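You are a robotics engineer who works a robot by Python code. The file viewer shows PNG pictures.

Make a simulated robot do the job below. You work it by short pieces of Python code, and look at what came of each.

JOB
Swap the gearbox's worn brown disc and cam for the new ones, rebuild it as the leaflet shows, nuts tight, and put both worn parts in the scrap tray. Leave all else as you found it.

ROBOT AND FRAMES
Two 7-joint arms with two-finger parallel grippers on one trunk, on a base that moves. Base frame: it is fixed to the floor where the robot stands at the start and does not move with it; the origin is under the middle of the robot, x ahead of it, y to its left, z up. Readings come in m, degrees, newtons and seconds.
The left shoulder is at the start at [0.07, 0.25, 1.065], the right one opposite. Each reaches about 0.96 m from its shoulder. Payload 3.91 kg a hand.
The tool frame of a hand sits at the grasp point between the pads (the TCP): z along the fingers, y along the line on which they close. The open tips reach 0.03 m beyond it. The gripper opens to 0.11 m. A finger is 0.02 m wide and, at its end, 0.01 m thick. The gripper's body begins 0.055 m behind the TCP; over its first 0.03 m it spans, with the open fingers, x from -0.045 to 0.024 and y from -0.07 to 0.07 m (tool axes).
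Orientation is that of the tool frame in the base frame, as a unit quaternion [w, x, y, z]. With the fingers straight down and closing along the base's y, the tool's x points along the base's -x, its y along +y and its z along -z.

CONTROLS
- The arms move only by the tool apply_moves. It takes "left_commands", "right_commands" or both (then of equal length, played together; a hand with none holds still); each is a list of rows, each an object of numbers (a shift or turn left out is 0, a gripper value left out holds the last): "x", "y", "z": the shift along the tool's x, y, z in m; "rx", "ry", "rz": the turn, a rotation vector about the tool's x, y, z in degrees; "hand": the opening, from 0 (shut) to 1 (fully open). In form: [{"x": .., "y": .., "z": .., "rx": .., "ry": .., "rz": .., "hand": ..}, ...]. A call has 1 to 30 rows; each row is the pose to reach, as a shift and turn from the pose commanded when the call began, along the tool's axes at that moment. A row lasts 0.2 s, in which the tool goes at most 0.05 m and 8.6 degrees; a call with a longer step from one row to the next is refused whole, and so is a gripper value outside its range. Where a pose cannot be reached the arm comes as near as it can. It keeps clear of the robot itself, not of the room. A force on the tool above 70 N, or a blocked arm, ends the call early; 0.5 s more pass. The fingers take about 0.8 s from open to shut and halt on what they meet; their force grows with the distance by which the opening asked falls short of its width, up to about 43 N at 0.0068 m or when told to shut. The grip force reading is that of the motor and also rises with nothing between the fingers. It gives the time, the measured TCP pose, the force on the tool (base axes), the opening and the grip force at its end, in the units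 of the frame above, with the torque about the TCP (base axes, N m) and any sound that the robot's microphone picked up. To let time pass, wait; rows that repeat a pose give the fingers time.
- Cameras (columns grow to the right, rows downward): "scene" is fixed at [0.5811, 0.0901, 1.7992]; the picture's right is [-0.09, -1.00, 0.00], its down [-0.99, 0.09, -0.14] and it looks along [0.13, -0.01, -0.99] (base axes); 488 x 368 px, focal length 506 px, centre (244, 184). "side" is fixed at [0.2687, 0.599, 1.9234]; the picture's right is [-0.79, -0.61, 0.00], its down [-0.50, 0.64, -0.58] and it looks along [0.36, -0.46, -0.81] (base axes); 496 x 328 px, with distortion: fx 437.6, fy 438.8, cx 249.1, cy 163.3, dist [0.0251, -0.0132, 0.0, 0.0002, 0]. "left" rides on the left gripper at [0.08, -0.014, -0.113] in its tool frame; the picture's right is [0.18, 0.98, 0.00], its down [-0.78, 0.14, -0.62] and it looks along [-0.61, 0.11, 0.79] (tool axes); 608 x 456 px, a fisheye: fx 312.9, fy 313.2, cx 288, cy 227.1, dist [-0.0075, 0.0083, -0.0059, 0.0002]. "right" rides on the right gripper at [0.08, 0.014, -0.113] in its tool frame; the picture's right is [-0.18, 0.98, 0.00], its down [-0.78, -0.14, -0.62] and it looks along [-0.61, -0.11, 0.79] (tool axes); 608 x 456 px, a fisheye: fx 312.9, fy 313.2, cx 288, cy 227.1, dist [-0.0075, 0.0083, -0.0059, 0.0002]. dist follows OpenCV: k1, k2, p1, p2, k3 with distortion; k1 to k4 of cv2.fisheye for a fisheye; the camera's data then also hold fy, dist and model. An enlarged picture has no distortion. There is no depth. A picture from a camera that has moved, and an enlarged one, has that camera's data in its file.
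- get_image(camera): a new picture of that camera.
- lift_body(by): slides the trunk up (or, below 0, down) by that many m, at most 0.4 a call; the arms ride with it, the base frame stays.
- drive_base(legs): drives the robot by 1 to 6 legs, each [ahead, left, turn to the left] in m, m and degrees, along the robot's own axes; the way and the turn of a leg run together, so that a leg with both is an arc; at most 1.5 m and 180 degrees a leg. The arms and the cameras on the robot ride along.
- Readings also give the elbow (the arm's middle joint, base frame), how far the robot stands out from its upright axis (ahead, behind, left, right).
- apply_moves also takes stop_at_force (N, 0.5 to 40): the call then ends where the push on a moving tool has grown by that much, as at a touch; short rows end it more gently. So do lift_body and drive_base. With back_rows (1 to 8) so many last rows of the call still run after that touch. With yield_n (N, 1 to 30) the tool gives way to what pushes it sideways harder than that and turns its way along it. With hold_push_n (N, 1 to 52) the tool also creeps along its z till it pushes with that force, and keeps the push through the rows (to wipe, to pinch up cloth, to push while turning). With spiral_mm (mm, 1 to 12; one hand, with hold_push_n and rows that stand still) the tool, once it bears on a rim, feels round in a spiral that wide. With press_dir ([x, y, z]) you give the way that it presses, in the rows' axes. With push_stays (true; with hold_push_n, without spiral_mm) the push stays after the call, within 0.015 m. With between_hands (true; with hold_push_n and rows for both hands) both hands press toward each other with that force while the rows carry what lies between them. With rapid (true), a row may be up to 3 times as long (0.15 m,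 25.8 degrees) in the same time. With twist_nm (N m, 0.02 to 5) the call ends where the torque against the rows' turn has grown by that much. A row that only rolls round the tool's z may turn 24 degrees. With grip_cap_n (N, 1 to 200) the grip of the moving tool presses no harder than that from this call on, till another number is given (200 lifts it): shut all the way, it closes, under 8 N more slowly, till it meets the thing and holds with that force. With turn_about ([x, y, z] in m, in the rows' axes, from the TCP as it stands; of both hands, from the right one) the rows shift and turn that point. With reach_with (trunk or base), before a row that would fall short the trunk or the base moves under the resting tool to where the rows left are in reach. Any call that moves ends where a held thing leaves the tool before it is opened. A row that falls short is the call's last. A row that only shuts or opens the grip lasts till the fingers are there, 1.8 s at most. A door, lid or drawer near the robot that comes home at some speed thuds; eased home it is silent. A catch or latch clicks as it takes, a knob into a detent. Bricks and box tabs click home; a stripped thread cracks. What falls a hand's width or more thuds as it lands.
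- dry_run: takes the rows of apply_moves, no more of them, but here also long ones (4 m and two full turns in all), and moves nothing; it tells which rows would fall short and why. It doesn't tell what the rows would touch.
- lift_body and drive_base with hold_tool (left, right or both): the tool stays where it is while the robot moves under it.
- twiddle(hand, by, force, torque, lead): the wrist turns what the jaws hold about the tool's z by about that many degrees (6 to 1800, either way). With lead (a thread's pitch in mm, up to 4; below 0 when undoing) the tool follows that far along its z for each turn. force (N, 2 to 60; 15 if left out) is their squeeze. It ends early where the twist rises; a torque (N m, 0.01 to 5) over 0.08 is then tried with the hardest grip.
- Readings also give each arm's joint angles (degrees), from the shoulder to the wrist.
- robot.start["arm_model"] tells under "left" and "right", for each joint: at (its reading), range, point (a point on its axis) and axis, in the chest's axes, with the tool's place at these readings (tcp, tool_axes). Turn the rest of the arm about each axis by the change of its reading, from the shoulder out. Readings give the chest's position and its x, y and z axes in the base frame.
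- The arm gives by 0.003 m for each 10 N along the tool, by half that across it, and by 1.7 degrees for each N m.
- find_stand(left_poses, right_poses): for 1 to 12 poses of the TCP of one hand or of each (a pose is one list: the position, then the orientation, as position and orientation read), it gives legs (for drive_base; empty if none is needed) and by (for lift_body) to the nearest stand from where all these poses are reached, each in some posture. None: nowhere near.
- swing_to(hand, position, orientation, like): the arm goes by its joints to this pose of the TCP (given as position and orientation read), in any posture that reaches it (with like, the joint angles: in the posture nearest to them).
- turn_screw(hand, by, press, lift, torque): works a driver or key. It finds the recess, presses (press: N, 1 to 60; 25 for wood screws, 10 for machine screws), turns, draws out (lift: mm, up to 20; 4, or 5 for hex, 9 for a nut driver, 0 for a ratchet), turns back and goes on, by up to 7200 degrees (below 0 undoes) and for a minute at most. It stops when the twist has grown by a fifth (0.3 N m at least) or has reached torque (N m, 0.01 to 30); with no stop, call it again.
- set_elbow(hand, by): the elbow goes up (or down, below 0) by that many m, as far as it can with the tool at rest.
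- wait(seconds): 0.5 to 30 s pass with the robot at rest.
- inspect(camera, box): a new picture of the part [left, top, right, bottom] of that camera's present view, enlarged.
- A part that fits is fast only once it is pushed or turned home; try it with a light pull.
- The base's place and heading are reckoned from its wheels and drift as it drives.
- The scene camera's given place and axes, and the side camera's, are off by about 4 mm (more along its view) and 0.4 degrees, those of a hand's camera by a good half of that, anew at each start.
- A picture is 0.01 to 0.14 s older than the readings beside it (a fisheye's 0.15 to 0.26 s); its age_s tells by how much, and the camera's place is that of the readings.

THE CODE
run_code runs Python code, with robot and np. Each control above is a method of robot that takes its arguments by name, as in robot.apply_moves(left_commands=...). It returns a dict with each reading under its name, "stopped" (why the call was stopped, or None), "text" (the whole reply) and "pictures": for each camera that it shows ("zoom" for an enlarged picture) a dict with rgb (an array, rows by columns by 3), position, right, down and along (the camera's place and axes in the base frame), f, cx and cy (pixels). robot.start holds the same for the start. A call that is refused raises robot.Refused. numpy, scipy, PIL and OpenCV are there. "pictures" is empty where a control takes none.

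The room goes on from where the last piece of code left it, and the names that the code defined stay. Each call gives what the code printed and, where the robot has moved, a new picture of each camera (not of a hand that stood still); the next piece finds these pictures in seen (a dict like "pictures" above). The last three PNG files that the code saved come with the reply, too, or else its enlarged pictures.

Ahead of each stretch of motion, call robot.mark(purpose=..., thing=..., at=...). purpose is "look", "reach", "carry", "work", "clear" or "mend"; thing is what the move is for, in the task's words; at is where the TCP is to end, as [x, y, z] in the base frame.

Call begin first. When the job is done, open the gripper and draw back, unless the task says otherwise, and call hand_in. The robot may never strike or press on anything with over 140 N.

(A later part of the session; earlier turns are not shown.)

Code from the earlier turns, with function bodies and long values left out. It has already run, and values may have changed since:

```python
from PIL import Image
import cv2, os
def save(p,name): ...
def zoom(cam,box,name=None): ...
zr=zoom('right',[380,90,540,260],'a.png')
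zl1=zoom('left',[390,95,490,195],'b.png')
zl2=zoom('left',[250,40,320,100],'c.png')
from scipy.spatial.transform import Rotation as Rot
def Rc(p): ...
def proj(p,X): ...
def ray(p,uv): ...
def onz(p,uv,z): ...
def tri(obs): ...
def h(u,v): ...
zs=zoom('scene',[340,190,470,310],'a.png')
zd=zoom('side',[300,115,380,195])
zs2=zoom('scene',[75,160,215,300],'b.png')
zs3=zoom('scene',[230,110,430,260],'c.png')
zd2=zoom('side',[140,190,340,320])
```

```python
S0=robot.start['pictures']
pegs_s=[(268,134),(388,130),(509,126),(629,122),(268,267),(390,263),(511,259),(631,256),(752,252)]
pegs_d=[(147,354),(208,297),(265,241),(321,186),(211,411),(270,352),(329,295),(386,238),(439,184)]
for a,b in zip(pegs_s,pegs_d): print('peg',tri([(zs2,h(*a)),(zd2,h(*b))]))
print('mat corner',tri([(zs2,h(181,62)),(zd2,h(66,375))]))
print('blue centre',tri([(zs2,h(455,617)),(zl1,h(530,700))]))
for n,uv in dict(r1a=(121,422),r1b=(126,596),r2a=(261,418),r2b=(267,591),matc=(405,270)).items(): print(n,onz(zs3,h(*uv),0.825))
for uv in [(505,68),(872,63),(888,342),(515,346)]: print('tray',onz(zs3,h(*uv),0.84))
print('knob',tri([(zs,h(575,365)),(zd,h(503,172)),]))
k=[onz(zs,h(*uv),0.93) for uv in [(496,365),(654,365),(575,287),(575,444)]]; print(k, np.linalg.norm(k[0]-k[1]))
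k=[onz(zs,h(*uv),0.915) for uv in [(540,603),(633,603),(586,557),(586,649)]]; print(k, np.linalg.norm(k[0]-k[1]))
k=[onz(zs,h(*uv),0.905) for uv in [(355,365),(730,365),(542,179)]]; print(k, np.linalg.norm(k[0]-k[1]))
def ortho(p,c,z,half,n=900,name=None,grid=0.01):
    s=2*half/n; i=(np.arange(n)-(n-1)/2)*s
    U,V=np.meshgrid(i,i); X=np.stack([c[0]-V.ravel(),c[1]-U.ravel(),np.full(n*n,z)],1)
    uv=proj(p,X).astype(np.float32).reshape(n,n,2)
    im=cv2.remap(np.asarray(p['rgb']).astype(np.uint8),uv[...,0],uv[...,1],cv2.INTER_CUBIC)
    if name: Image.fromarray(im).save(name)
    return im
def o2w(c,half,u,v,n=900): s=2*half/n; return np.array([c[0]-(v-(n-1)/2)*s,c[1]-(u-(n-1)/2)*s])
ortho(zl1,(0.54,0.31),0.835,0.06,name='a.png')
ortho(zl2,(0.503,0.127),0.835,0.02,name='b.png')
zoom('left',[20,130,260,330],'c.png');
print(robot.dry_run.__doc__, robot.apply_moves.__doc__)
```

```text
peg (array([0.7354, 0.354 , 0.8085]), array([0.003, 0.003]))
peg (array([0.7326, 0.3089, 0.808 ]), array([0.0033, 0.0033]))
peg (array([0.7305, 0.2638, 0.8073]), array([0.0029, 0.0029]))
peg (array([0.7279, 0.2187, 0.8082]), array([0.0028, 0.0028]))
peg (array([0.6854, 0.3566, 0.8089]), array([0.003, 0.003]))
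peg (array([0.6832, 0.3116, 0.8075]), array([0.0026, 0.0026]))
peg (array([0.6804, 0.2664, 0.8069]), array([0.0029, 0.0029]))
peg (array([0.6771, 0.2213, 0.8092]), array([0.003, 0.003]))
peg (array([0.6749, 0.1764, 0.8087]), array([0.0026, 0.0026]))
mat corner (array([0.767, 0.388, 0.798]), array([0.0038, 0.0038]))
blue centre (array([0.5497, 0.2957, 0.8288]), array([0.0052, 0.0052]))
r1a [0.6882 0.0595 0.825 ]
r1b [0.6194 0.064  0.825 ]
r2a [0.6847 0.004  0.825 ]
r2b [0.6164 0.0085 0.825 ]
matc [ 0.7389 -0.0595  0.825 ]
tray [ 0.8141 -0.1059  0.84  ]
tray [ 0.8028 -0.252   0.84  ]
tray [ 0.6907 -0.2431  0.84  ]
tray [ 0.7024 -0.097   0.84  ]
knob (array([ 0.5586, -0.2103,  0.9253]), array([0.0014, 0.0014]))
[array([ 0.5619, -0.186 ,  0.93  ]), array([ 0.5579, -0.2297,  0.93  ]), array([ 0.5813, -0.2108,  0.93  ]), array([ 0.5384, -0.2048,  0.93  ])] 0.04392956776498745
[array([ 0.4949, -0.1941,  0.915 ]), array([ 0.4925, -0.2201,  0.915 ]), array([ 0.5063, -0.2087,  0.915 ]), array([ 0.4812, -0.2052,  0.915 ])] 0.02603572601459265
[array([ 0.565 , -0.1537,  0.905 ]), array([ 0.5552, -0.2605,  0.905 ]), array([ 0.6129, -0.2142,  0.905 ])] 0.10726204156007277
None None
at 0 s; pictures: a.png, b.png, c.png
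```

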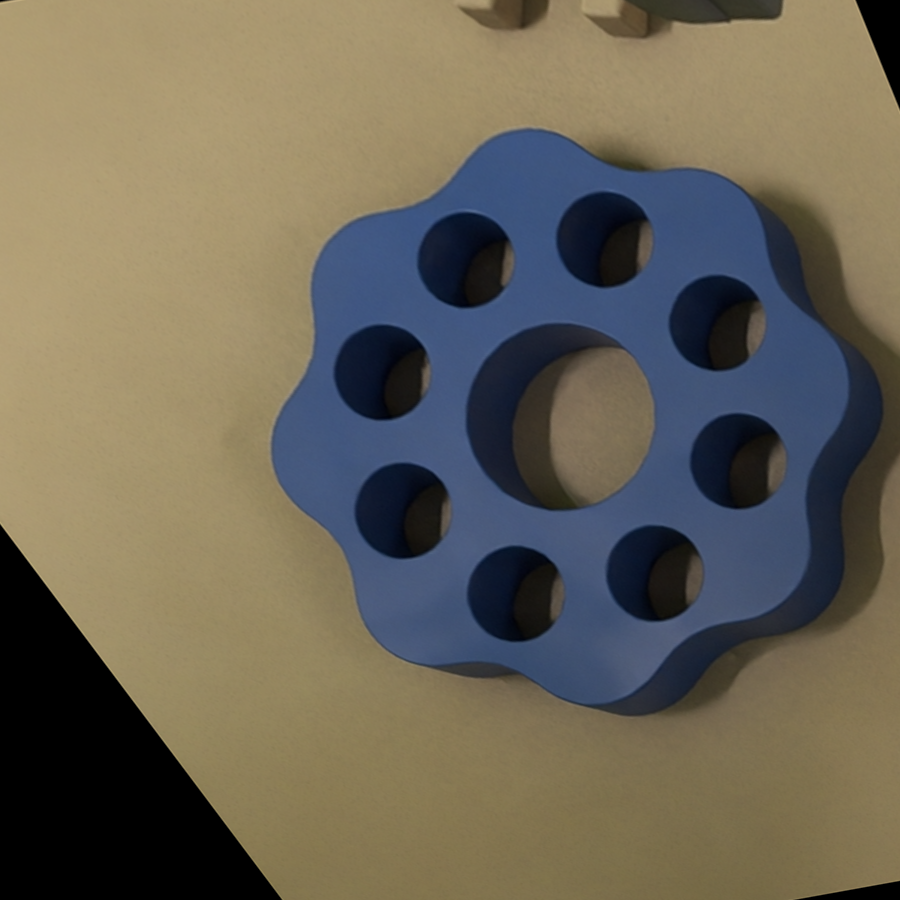

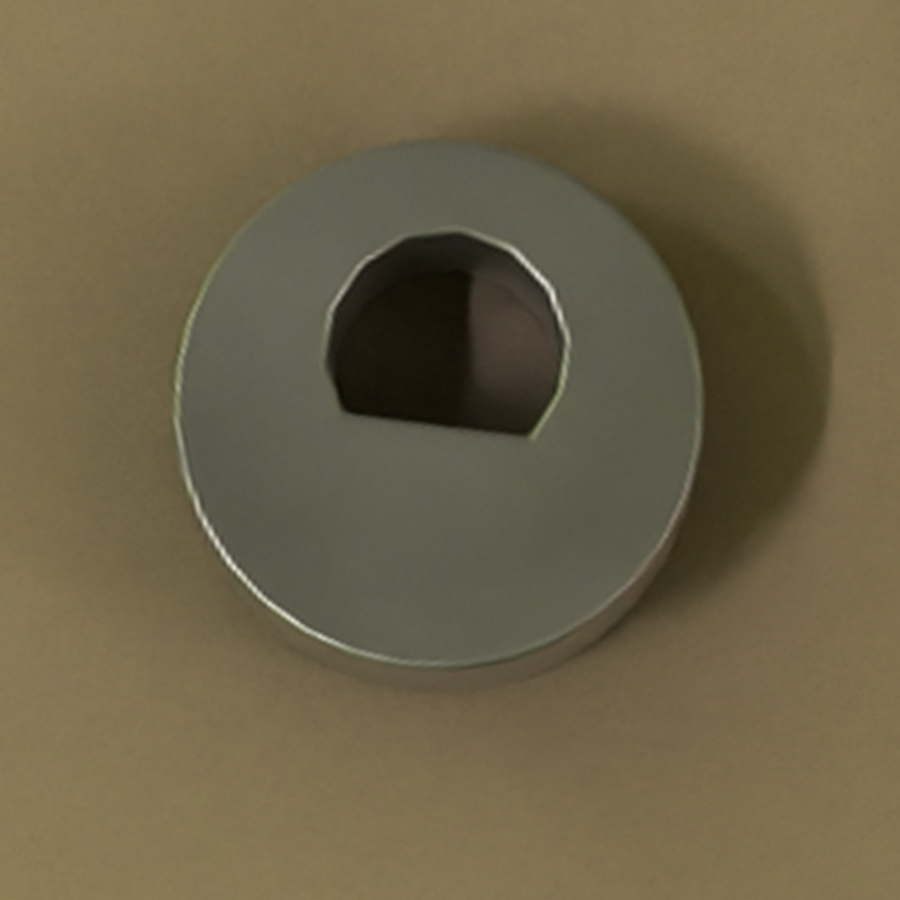

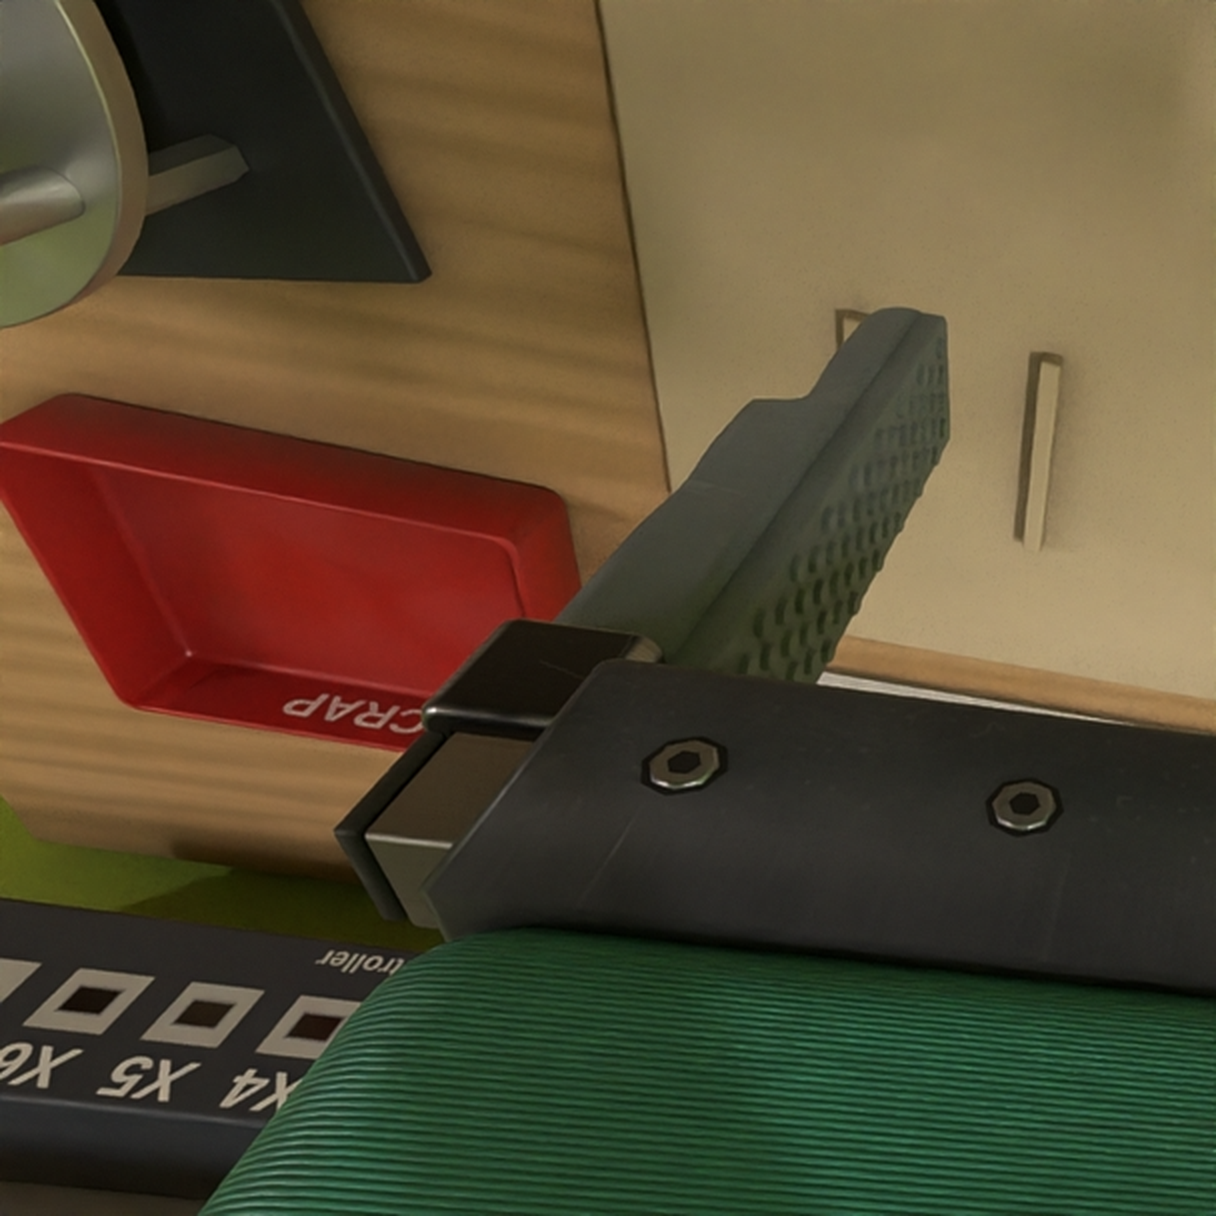

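```python
R0=np.diag([-1.,1,-1])
def Rz(a): return Rot.from_euler('z',a,degrees=True).as_matrix()
def q2R(q): return Rot.from_quat([q[1],q[2],q[3],q[0]]).as_matrix()
def R2q(R): q=Rot.from_matrix(R).as_quat(); return [float(q[3]),float(q[0]),float(q[1]),float(q[2])]
ST={k:v for k,v in robot.start.items()}
def upd(r):
    for k,v in r.items():
        if k not in('pictures',): ST[k]=v
    return r
def pose(hd): return np.array(ST[hd+'_position'],float), q2R(ST[hd+'_orientation'])
def yawof(R): M=R@R0.T; return np.degrees(np.arctan2(M[1,0]-M[0,1],M[0,0]+M[1,1]))
def tiltof(R): return np.degrees(np.array([R[0,2],R[1,2]]))
def asR(y): return Rz(y)@R0 if np.isscalar(y) else np.asarray(y)
def row(p0,Rb,p,R,op=None):
    d=Rb.T@(np.asarray(p)-p0); rv=Rot.from_matrix(Rb.T@R).as_rotvec(degrees=True)
    o=dict(x=float(d[0]),y=float(d[1]),z=float(d[2]),rx=float(rv[0]),ry=float(rv[1]),rz=float(rv[2]))
    if op is not None: o['hand']=float(np.clip(op/0.11,0,1))
    return o
def plan(hd,wps,v=0.04,w=7.8,blend=0.03,start=None):
    # wps: (pos, yaw or R, opening or None); rounded corners, eased ends
    p0,Rb=pose(hd) if start is None else start
    P=[p0];RR=[Rb];O=[ST[hd+'_opening']]; anyop=any(len(x)>2 and x[2] is not None for x in wps)
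    for x in wps:
        P.append(np.array(x[0],float));RR.append(asR(x[1]));O.append(x[2] if len(x)>2 and x[2] is not None else O[-1])
    n=len(P)-1; K=200
    L=[np.linalg.norm(P[i+1]-P[i]) for i in range(n)]
    def lin(t):
        i=min(int(t),n-1);f=t-i; return P[i]*(1-f)+P[i+1]*f
    ts=np.linspace(0,n,n*K+1); pts=np.array([lin(t) for t in ts])
    for i in range(1,n):
        b=min(blend,L[i-1]*.5,L[i]*.5)
        if b<1e-4: continue
        ta,tb=i-b/L[i-1],i+b/L[i]; m=(ts>ta)&(ts<tb)
        u=np.where(ts[m]<i,.5*(ts[m]-ta)/(i-ta),.5+.5*(ts[m]-i)/(tb-i))[:,None]
        pts[m]=(1-u)**2*lin(ta)+2*u*(1-u)*P[i]+u*u*lin(tb)
    rv=[Rot.from_matrix(RR[i+1]@RR[i].T).as_rotvec() for i in range(n)]
    ang=np.repeat([np.degrees(np.linalg.norm(r))/K for r in rv],K)
    cost=np.maximum(np.linalg.norm(np.diff(pts,axis=0),axis=1)/v,ang/w)+1e-7
    s=np.r_[0,np.cumsum(cost)]; T=s[-1]
    N=max(1,int(np.ceil(T+ (1.3 if T>1 else 0.0))))
    wt=np.ones(N)
    if N>=3: wt[0]=.5;wt[-1]=.3
    if N>=6: wt[-2]=.7; N+=1; wt=np.r_[wt[:1],1,wt[1:]]
    ss=np.cumsum(wt)/wt.sum()*T; out=[]
    for x in ss:
        t=np.interp(x,s,ts);i=min(int(t),n-1);f=t-i
        p=np.array([np.interp(t,ts,pts[:,k]) for k in range(3)])
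        out.append((p,Rot.from_rotvec(rv[i]*f).as_matrix()@RR[i],(O[i]*(1-f)+O[i+1]*f) if anyop else None))
    return [row(p0,Rb,*o) for o in out]
def rep(hd,r=None):
    p,R=pose(hd)
    print(f"{hd[0]} t={ST['t']} p={p} yaw={yawof(R):.2f} tilt={np.round(tiltof(R),2)} F={ST[hd+'_force']} T={ST[hd+'_ft_torque']} op={ST[hd+'_opening']} g={ST[hd+'_grip_force']} stop={ST['stopped']}")
def extra(r):
    for l in r['text'].split('\n'):
        if not l.startswith(('t:','left_','right_','trunk travel','robot x','stands out','chest')): print('  >',l)
def act(hd,rows,**kw):
    r=upd(robot.apply_moves(**{hd+'_commands':rows},**kw)); rep(hd); extra(r); return r
def go(hd,wps,v=0.04,w=7.8,blend=0.03,**kw): return act(hd,plan(hd,wps,v,w,blend),**kw)
print(robot.start['right_position'],robot.start['right_orientation'])
for hd in('left','right'):
    p,R=pose(hd);c=S0[hd]; print(R.T@(c['position']-p), Rc(c)@R)
rows=plan('right',[((0.555,-0.209,1.0),-45,0.075)]); print(len(rows))
print(robot.dry_run(right_commands=rows)['text'])
p0,Rb=pose('right')
for nm,p,y in [('peg',(0.672,0.18,0.86),-45),('peg',(0.675,0.225,0.86),-45),('peg',(0.678,0.27,0.86),-45),('peg',(0.725,0.22,0.86),-45),('blue',(0.545,0.295,0.85),-45),('tray',(0.75,-0.17,0.86),-45)]:
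    print(nm,p,robot.dry_run(right_commands=[row(p0,Rb,p,asR(y))])['text'][:300])
```

```text
[0.437, -0.3792, 1.0316] [-0.001, -0.001, 1.0, 0.0]
[ 0.079  -0.0144 -0.1137] [[ 0.1776  0.9841 -0.0006]
 [-0.7761  0.1397 -0.6149]
 [-0.6051  0.1096  0.7885]]
[ 0.0804  0.0154 -0.1131] [[-0.1798  0.9837 -0.001 ]
 [-0.7742 -0.142  -0.6167]
 [-0.6068 -0.1101  0.7872]]
9
every row is in reach
peg (0.672, 0.18, 0.86) right hand would fall short: row 1 (row 1: the arm would meet the other arm; short by 0.017 m and 1.0 degrees; the last pose is in reach with the trunk moved by -0.1 m; with reach_with the robot looks for a place from which the rows are in reach)
peg (0.675, 0.225, 0.86) right hand would fall short: row 1 (row 1: the arm would meet the other arm; short by 0.099 m and 6.0 degrees; no clear posture reaches the last pose from here; it does with the base 0.0 m ahead and 0.1 to the left; it does with the tool turned by [30.0, 0.0, 0.0] degrees about the base axes; with r
peg (0.678, 0.27, 0.86) right hand would fall short: row 1 (row 1: the arm would meet the other arm; short by 0.239 m and 15.0 degrees; no clear posture reaches the last pose from here; it does with the base 0.0 m ahead and 0.2 to the left; with reach_with the robot looks for a place from which the rows are in reach)
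peg (0.725, 0.22, 0.86) right hand would fall short: row 1 (row 1: the arm would meet the other arm; short by 0.057 m and 4.0 degrees; no clear posture reaches the last pose from here; it does with the base 0.071 m ahead and 0.071 to the left; it does with the tool turned by [21.0, -21.0, 0.0] degrees about the base axes; 
blue (0.545, 0.295, 0.85) right hand would fall short: row 1 (row 1: the arm would meet the other arm; short by 0.268 m and 17.0 degrees; no clear posture reaches the last pose from here; it does with the base 0.071 m ahead and 0.071 to the left; it does with the tool turned by [21.0, -21.0, 0.0] degrees about the base axes;
tray (0.75, -0.17, 0.86) every row is in reach
at 0 s; pictures: scene, side
```

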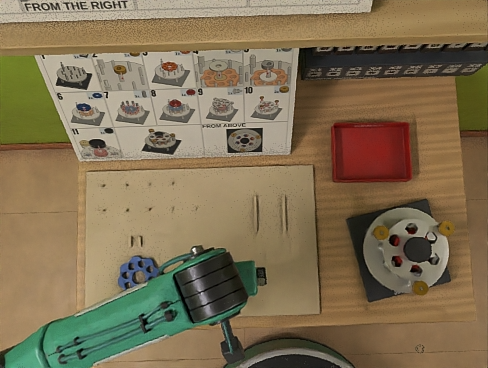

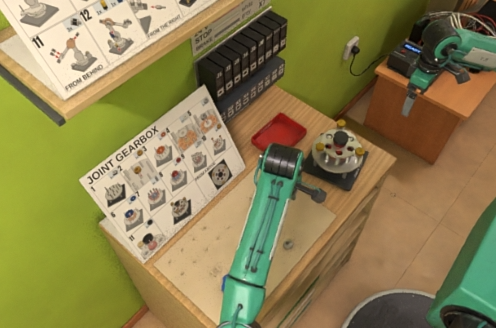

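```python
PIC={}
def keep(name,cam,p):
    p=dict(p); p['cam']=cam
    if cam in('left','right'): p['tp'],p['tR']=pose(cam); p['op']=ST[cam+'_opening']
    PIC[name]=p; return p
def snap(name,cam,box=None,file=None):
    if box is None:
        p=robot.get_image(camera=cam)['pictures'][cam]
        if file: save(p,file)
    else: p=zoom(cam,box,file)
    return keep(name,cam,p)
for n,c,p in [('zr','right',zr),('zl1','left',zl1),('zl2','left',zl2),('zs','scene',zs),('zs2','scene',zs2),('zs3','scene',zs3),('zd','side',zd),('zd2','side',zd2)]: keep(n,c,p)
for c in S0: keep('s0'+c,c,S0[c])
snap('l0pegs','left',[290,170,440,290]); snap('l0tray','left',[20,130,260,330]); snap('l0gear','left',[0,10,130,180])
snap('r0rails','right',[490,90,608,250]); snap('r0f1','right',[130,160,210,240]); snap('r0f2','right',[370,120,450,200])
snap('l0f1','left',[140,130,220,210]); snap('l0f2','left',[370,170,450,250])
snap('s0mat','scene',[200,150,340,330]); snap('d0tray','side',[230,95,330,175])
robot.mark(purpose='reach',thing='black knob of the gearbox',at=[0.557,-0.209,0.95])
go('right',[((0.555,-0.209,1.0),-45,0.075)])
print(ST['right_joint angles'],ST['chest position'])
snap('r1','right'); snap('r1g','right',[170,30,430,290],'a.png')
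```

```text
r t=3.2 p=[ 0.5542 -0.2071  0.9993] yaw=-45.03 tilt=[-0.24 -0.27] F=[-0.2, 0.3, 0.6] T=[0.0, -0.01, 0.02] op=0.0751 g=0.0 stop=None
  > right joints allow a turn about the tool's z of: [250.0, -100.0]
[98.1, 44.8, -81.3, 105.7, -80.5, 102.4, -72.6] [0.0034, 0.0004, 1.0646]
at 3 s; pictures: scene, right, side, a.png
```

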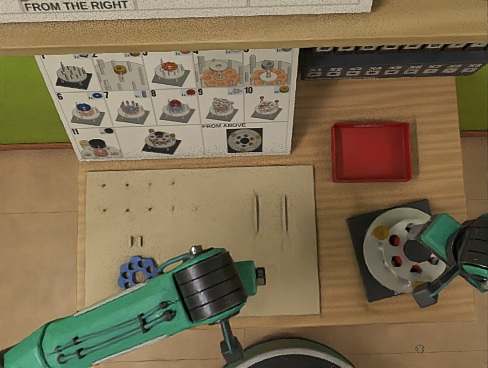

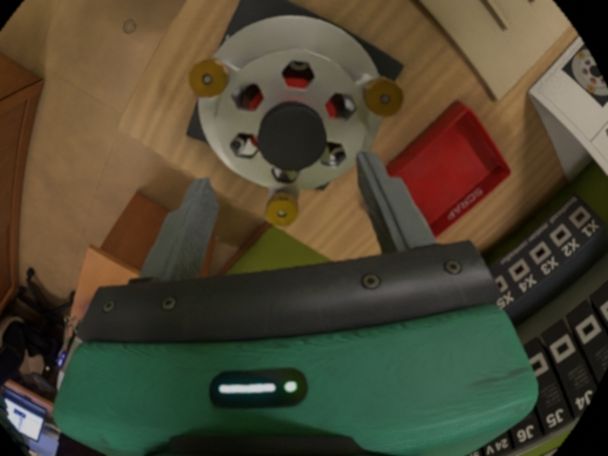

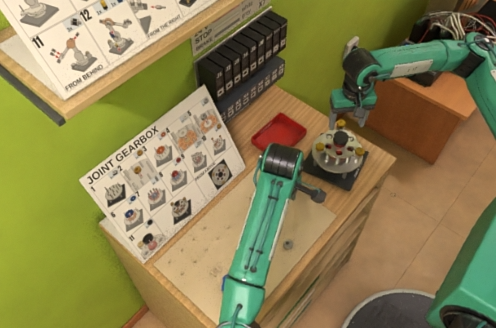

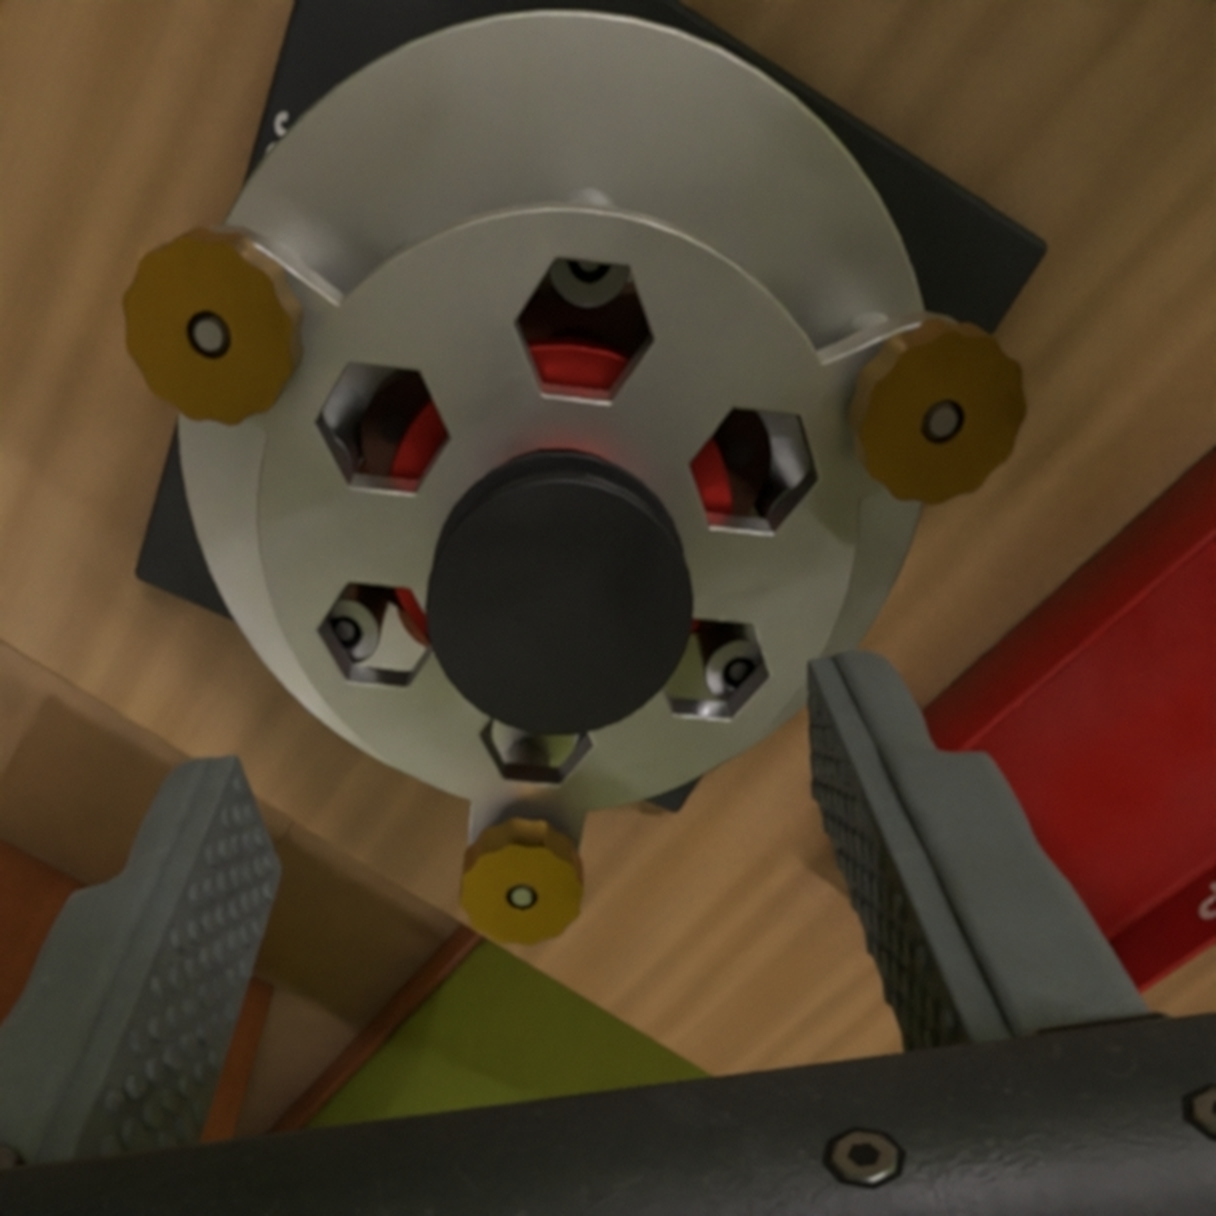

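```python
for n in ['s0right','zr','r1','r1g']:
    c=PIC[n]; print(n,c['tR'].T@(c['position']-c['tp']),(Rc(c)@c['tR']).ravel())
g=PIC['r1g']
print('A',tri([(zr,h(643,596)),(g,h(208,333))]))
print('B',tri([(zr,h(787,998)),(g,h(943,421))]))
for nm,uv in dict(A=(208,333),B=(943,421),C=(521,897)).items(): print(nm,onz(g,h(*uv),0.915))
def toolpts(p,X): return p['tp']+np.atleast_2d(X)@p['tR'].T
def show(p,pts,name,scale=2,r=4):
    im=cv2.resize(np.asarray(p['rgb']).astype(np.uint8),None,fx=scale,fy=scale,interpolation=cv2.INTER_CUBIC)
    for u,v in proj(p,pts):
        cv2.circle(im,(int(round(((u+.5)*scale-.5)*16)),int(round(((v+.5)*scale-.5)*16))),r*16,(0,255,255),1,cv2.LINE_AA,4)
    Image.fromarray(im).save(name)
o=0.0751/2
X=[(x,y,0.03) for x in(-.01,.01) for y in(-o,o,-o-.01,o+.01)]
a=snap('r1f1','right',[165,160,245,240]); b=snap('r1f2','right',[335,135,415,215])
show(a,toolpts(a,X),'a.png'); show(b,toolpts(b,X),'b.png')
snap('s1gear','side',[300,85,390,175],'c.png');
```

```text
s0right [ 0.0804  0.0154 -0.1131] [-0.1798  0.9837 -0.001  -0.7742 -0.142  -0.6167 -0.6068 -0.1101  0.7872]
zr [ 0.0804  0.0154 -0.1131] [-0.1798  0.9837 -0.001  -0.7742 -0.142  -0.6167 -0.6068 -0.1101  0.7872]
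r1 [ 0.0806  0.0139 -0.1152] [-0.1761  0.9844 -0.0005 -0.7763 -0.1392 -0.615  -0.6055 -0.1078  0.7886]
r1g [ 0.0806  0.0139 -0.1152] [-0.1761  0.9844 -0.0005 -0.7763 -0.1392 -0.615  -0.6055 -0.1078  0.7886]
A (array([ 0.4869, -0.2006,  0.9156]), array([0.0021, 0.0021]))
B (array([ 0.5894, -0.1447,  0.9129]), array([0.0015, 0.0015]))
A [ 0.4851 -0.1996  0.915 ]
B [ 0.5872 -0.1439  0.915 ]
C [ 0.5844 -0.2602  0.915 ]
at 3 s; pictures: a.png, b.png, c.png
```

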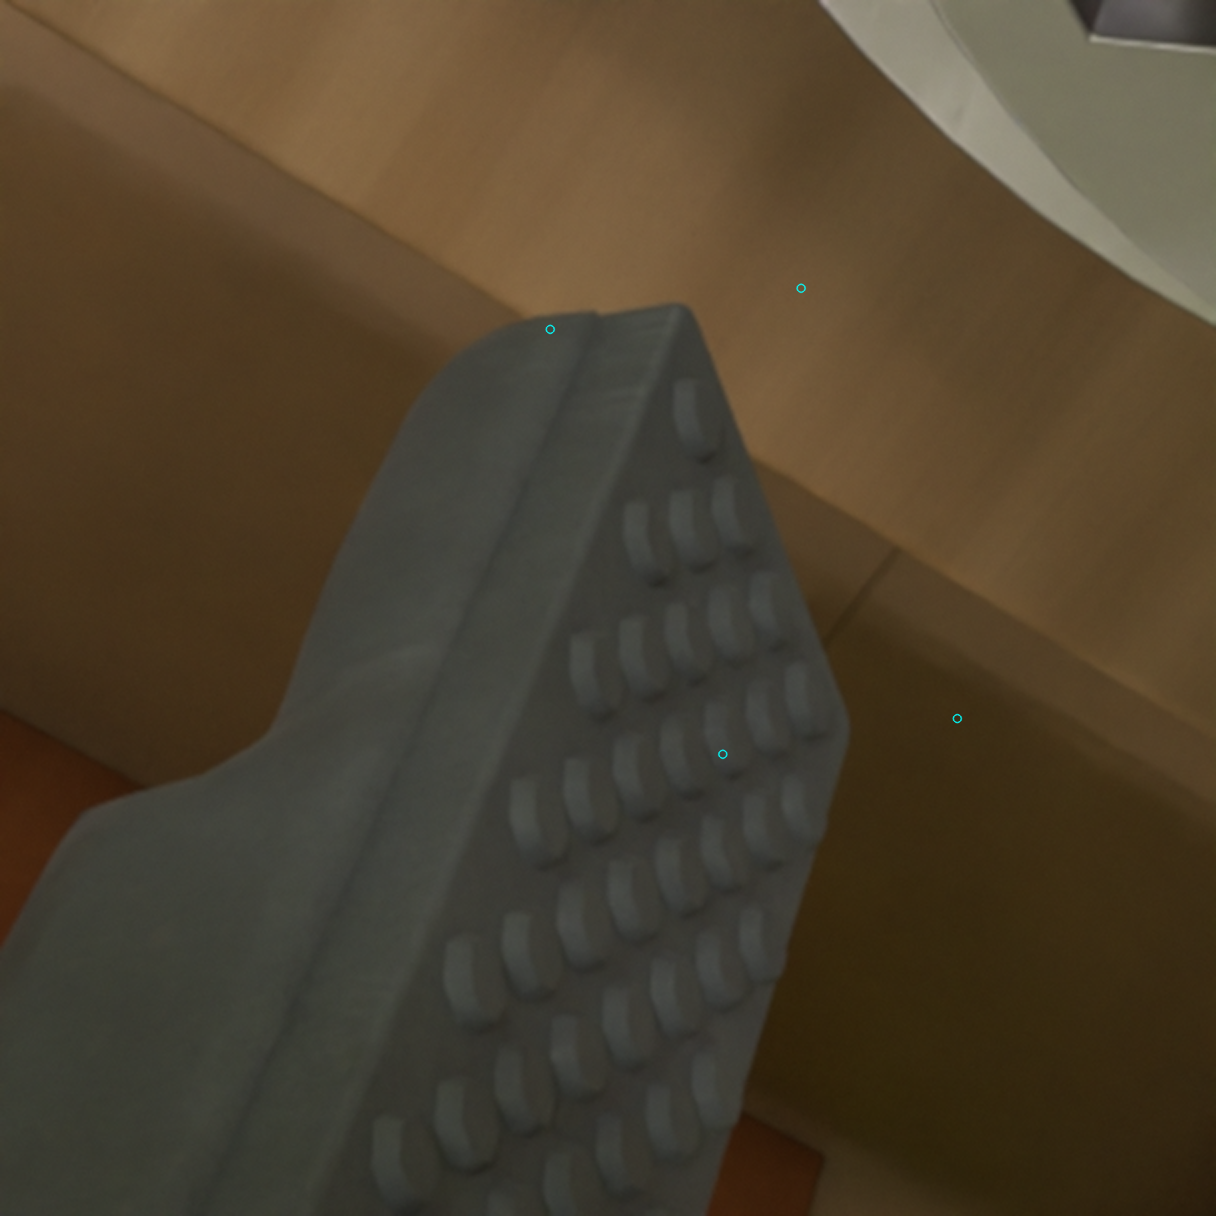

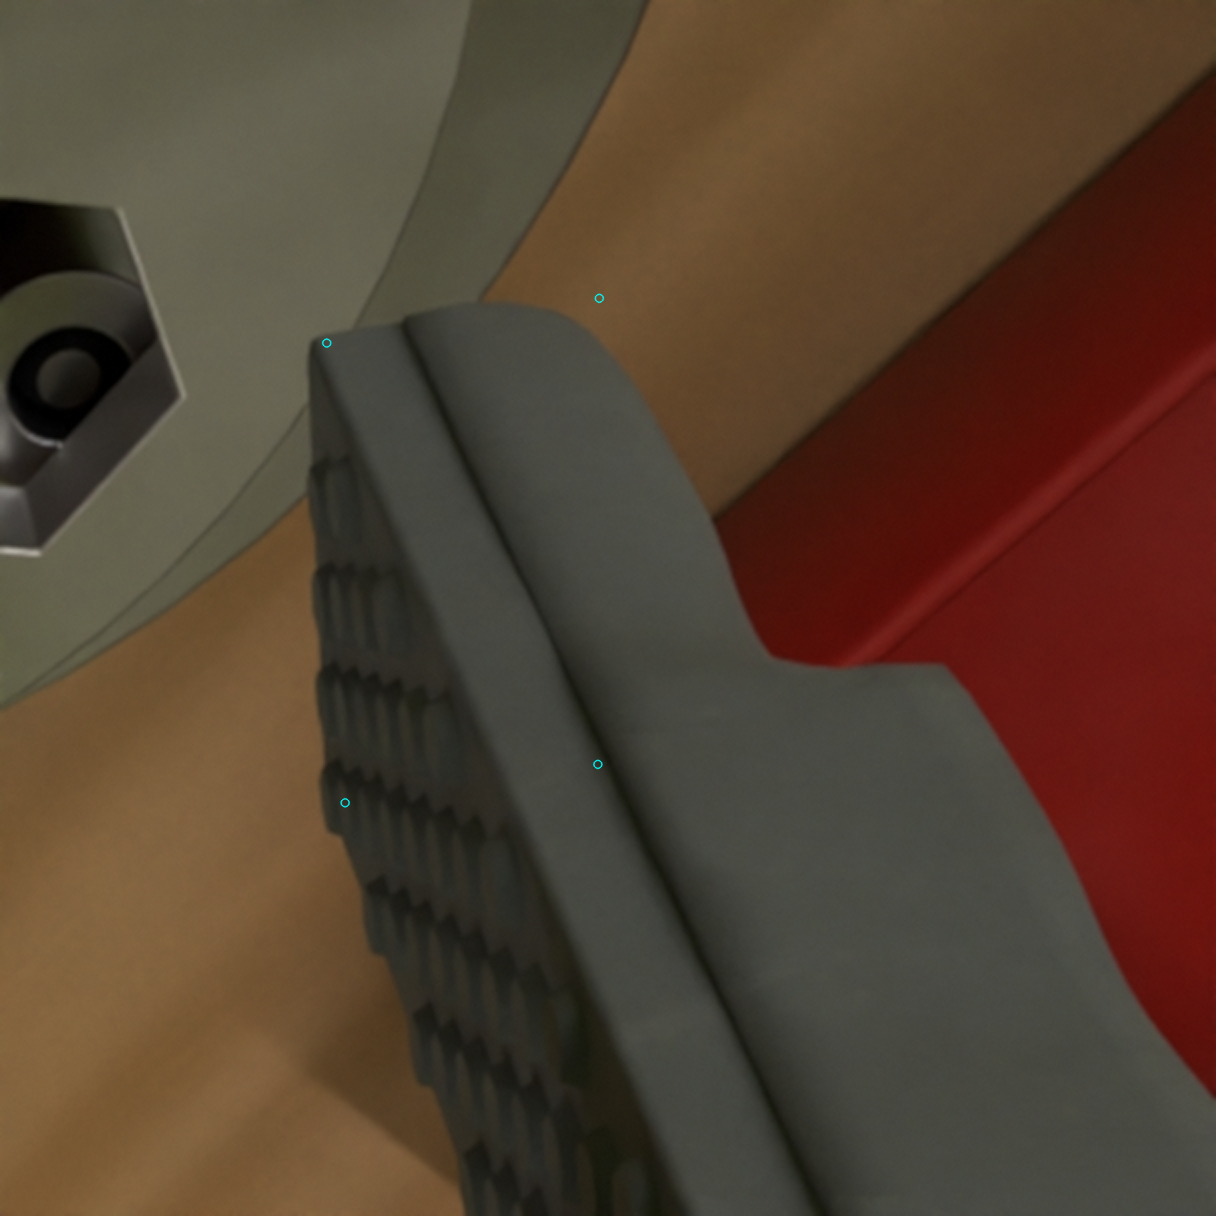

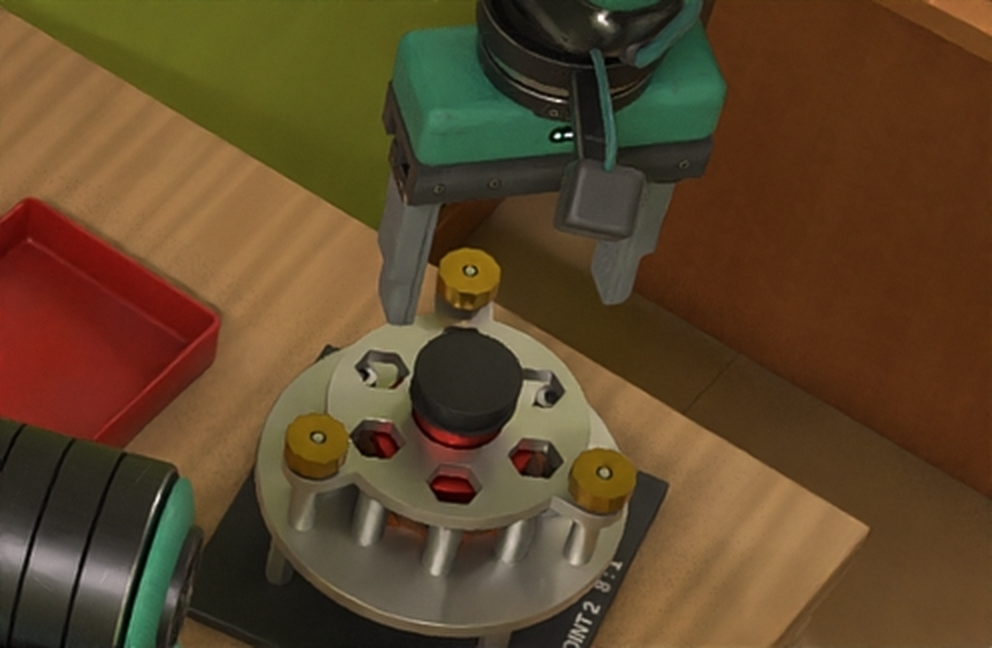

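```python
def tile(names,file,cols=2,sz=608):
    ims=[cv2.resize(np.asarray(PIC[n]['rgb']).astype(np.uint8),(sz,sz)) if PIC[n]['rgb'].shape[0]==PIC[n]['rgb'].shape[1] else cv2.copyMakeBorder(np.asarray(PIC[n]['rgb']).astype(np.uint8),0,sz-PIC[n]['rgb'].shape[0],0,sz-PIC[n]['rgb'].shape[1],cv2.BORDER_CONSTANT) for n in names]
    while len(ims)%cols: ims.append(ims[0]*0)
    Image.fromarray(np.vstack([np.hstack(ims[i:i+cols]) for i in range(0,len(ims),cols)])).save(file)
tile(['r0f1','r0f2','l0f1','l0f2'],'a.png')
snap('r1tray','right',[380,0,600,240]); snap('r1top','right',[170,0,420,110])
tile(['r0rails','r1tray','l0gear','l0pegs'],'b.png')
tile(['s0mat','d0tray'],'c.png')
```

```text
at 3 s; pictures: a.png, b.png, c.png
```

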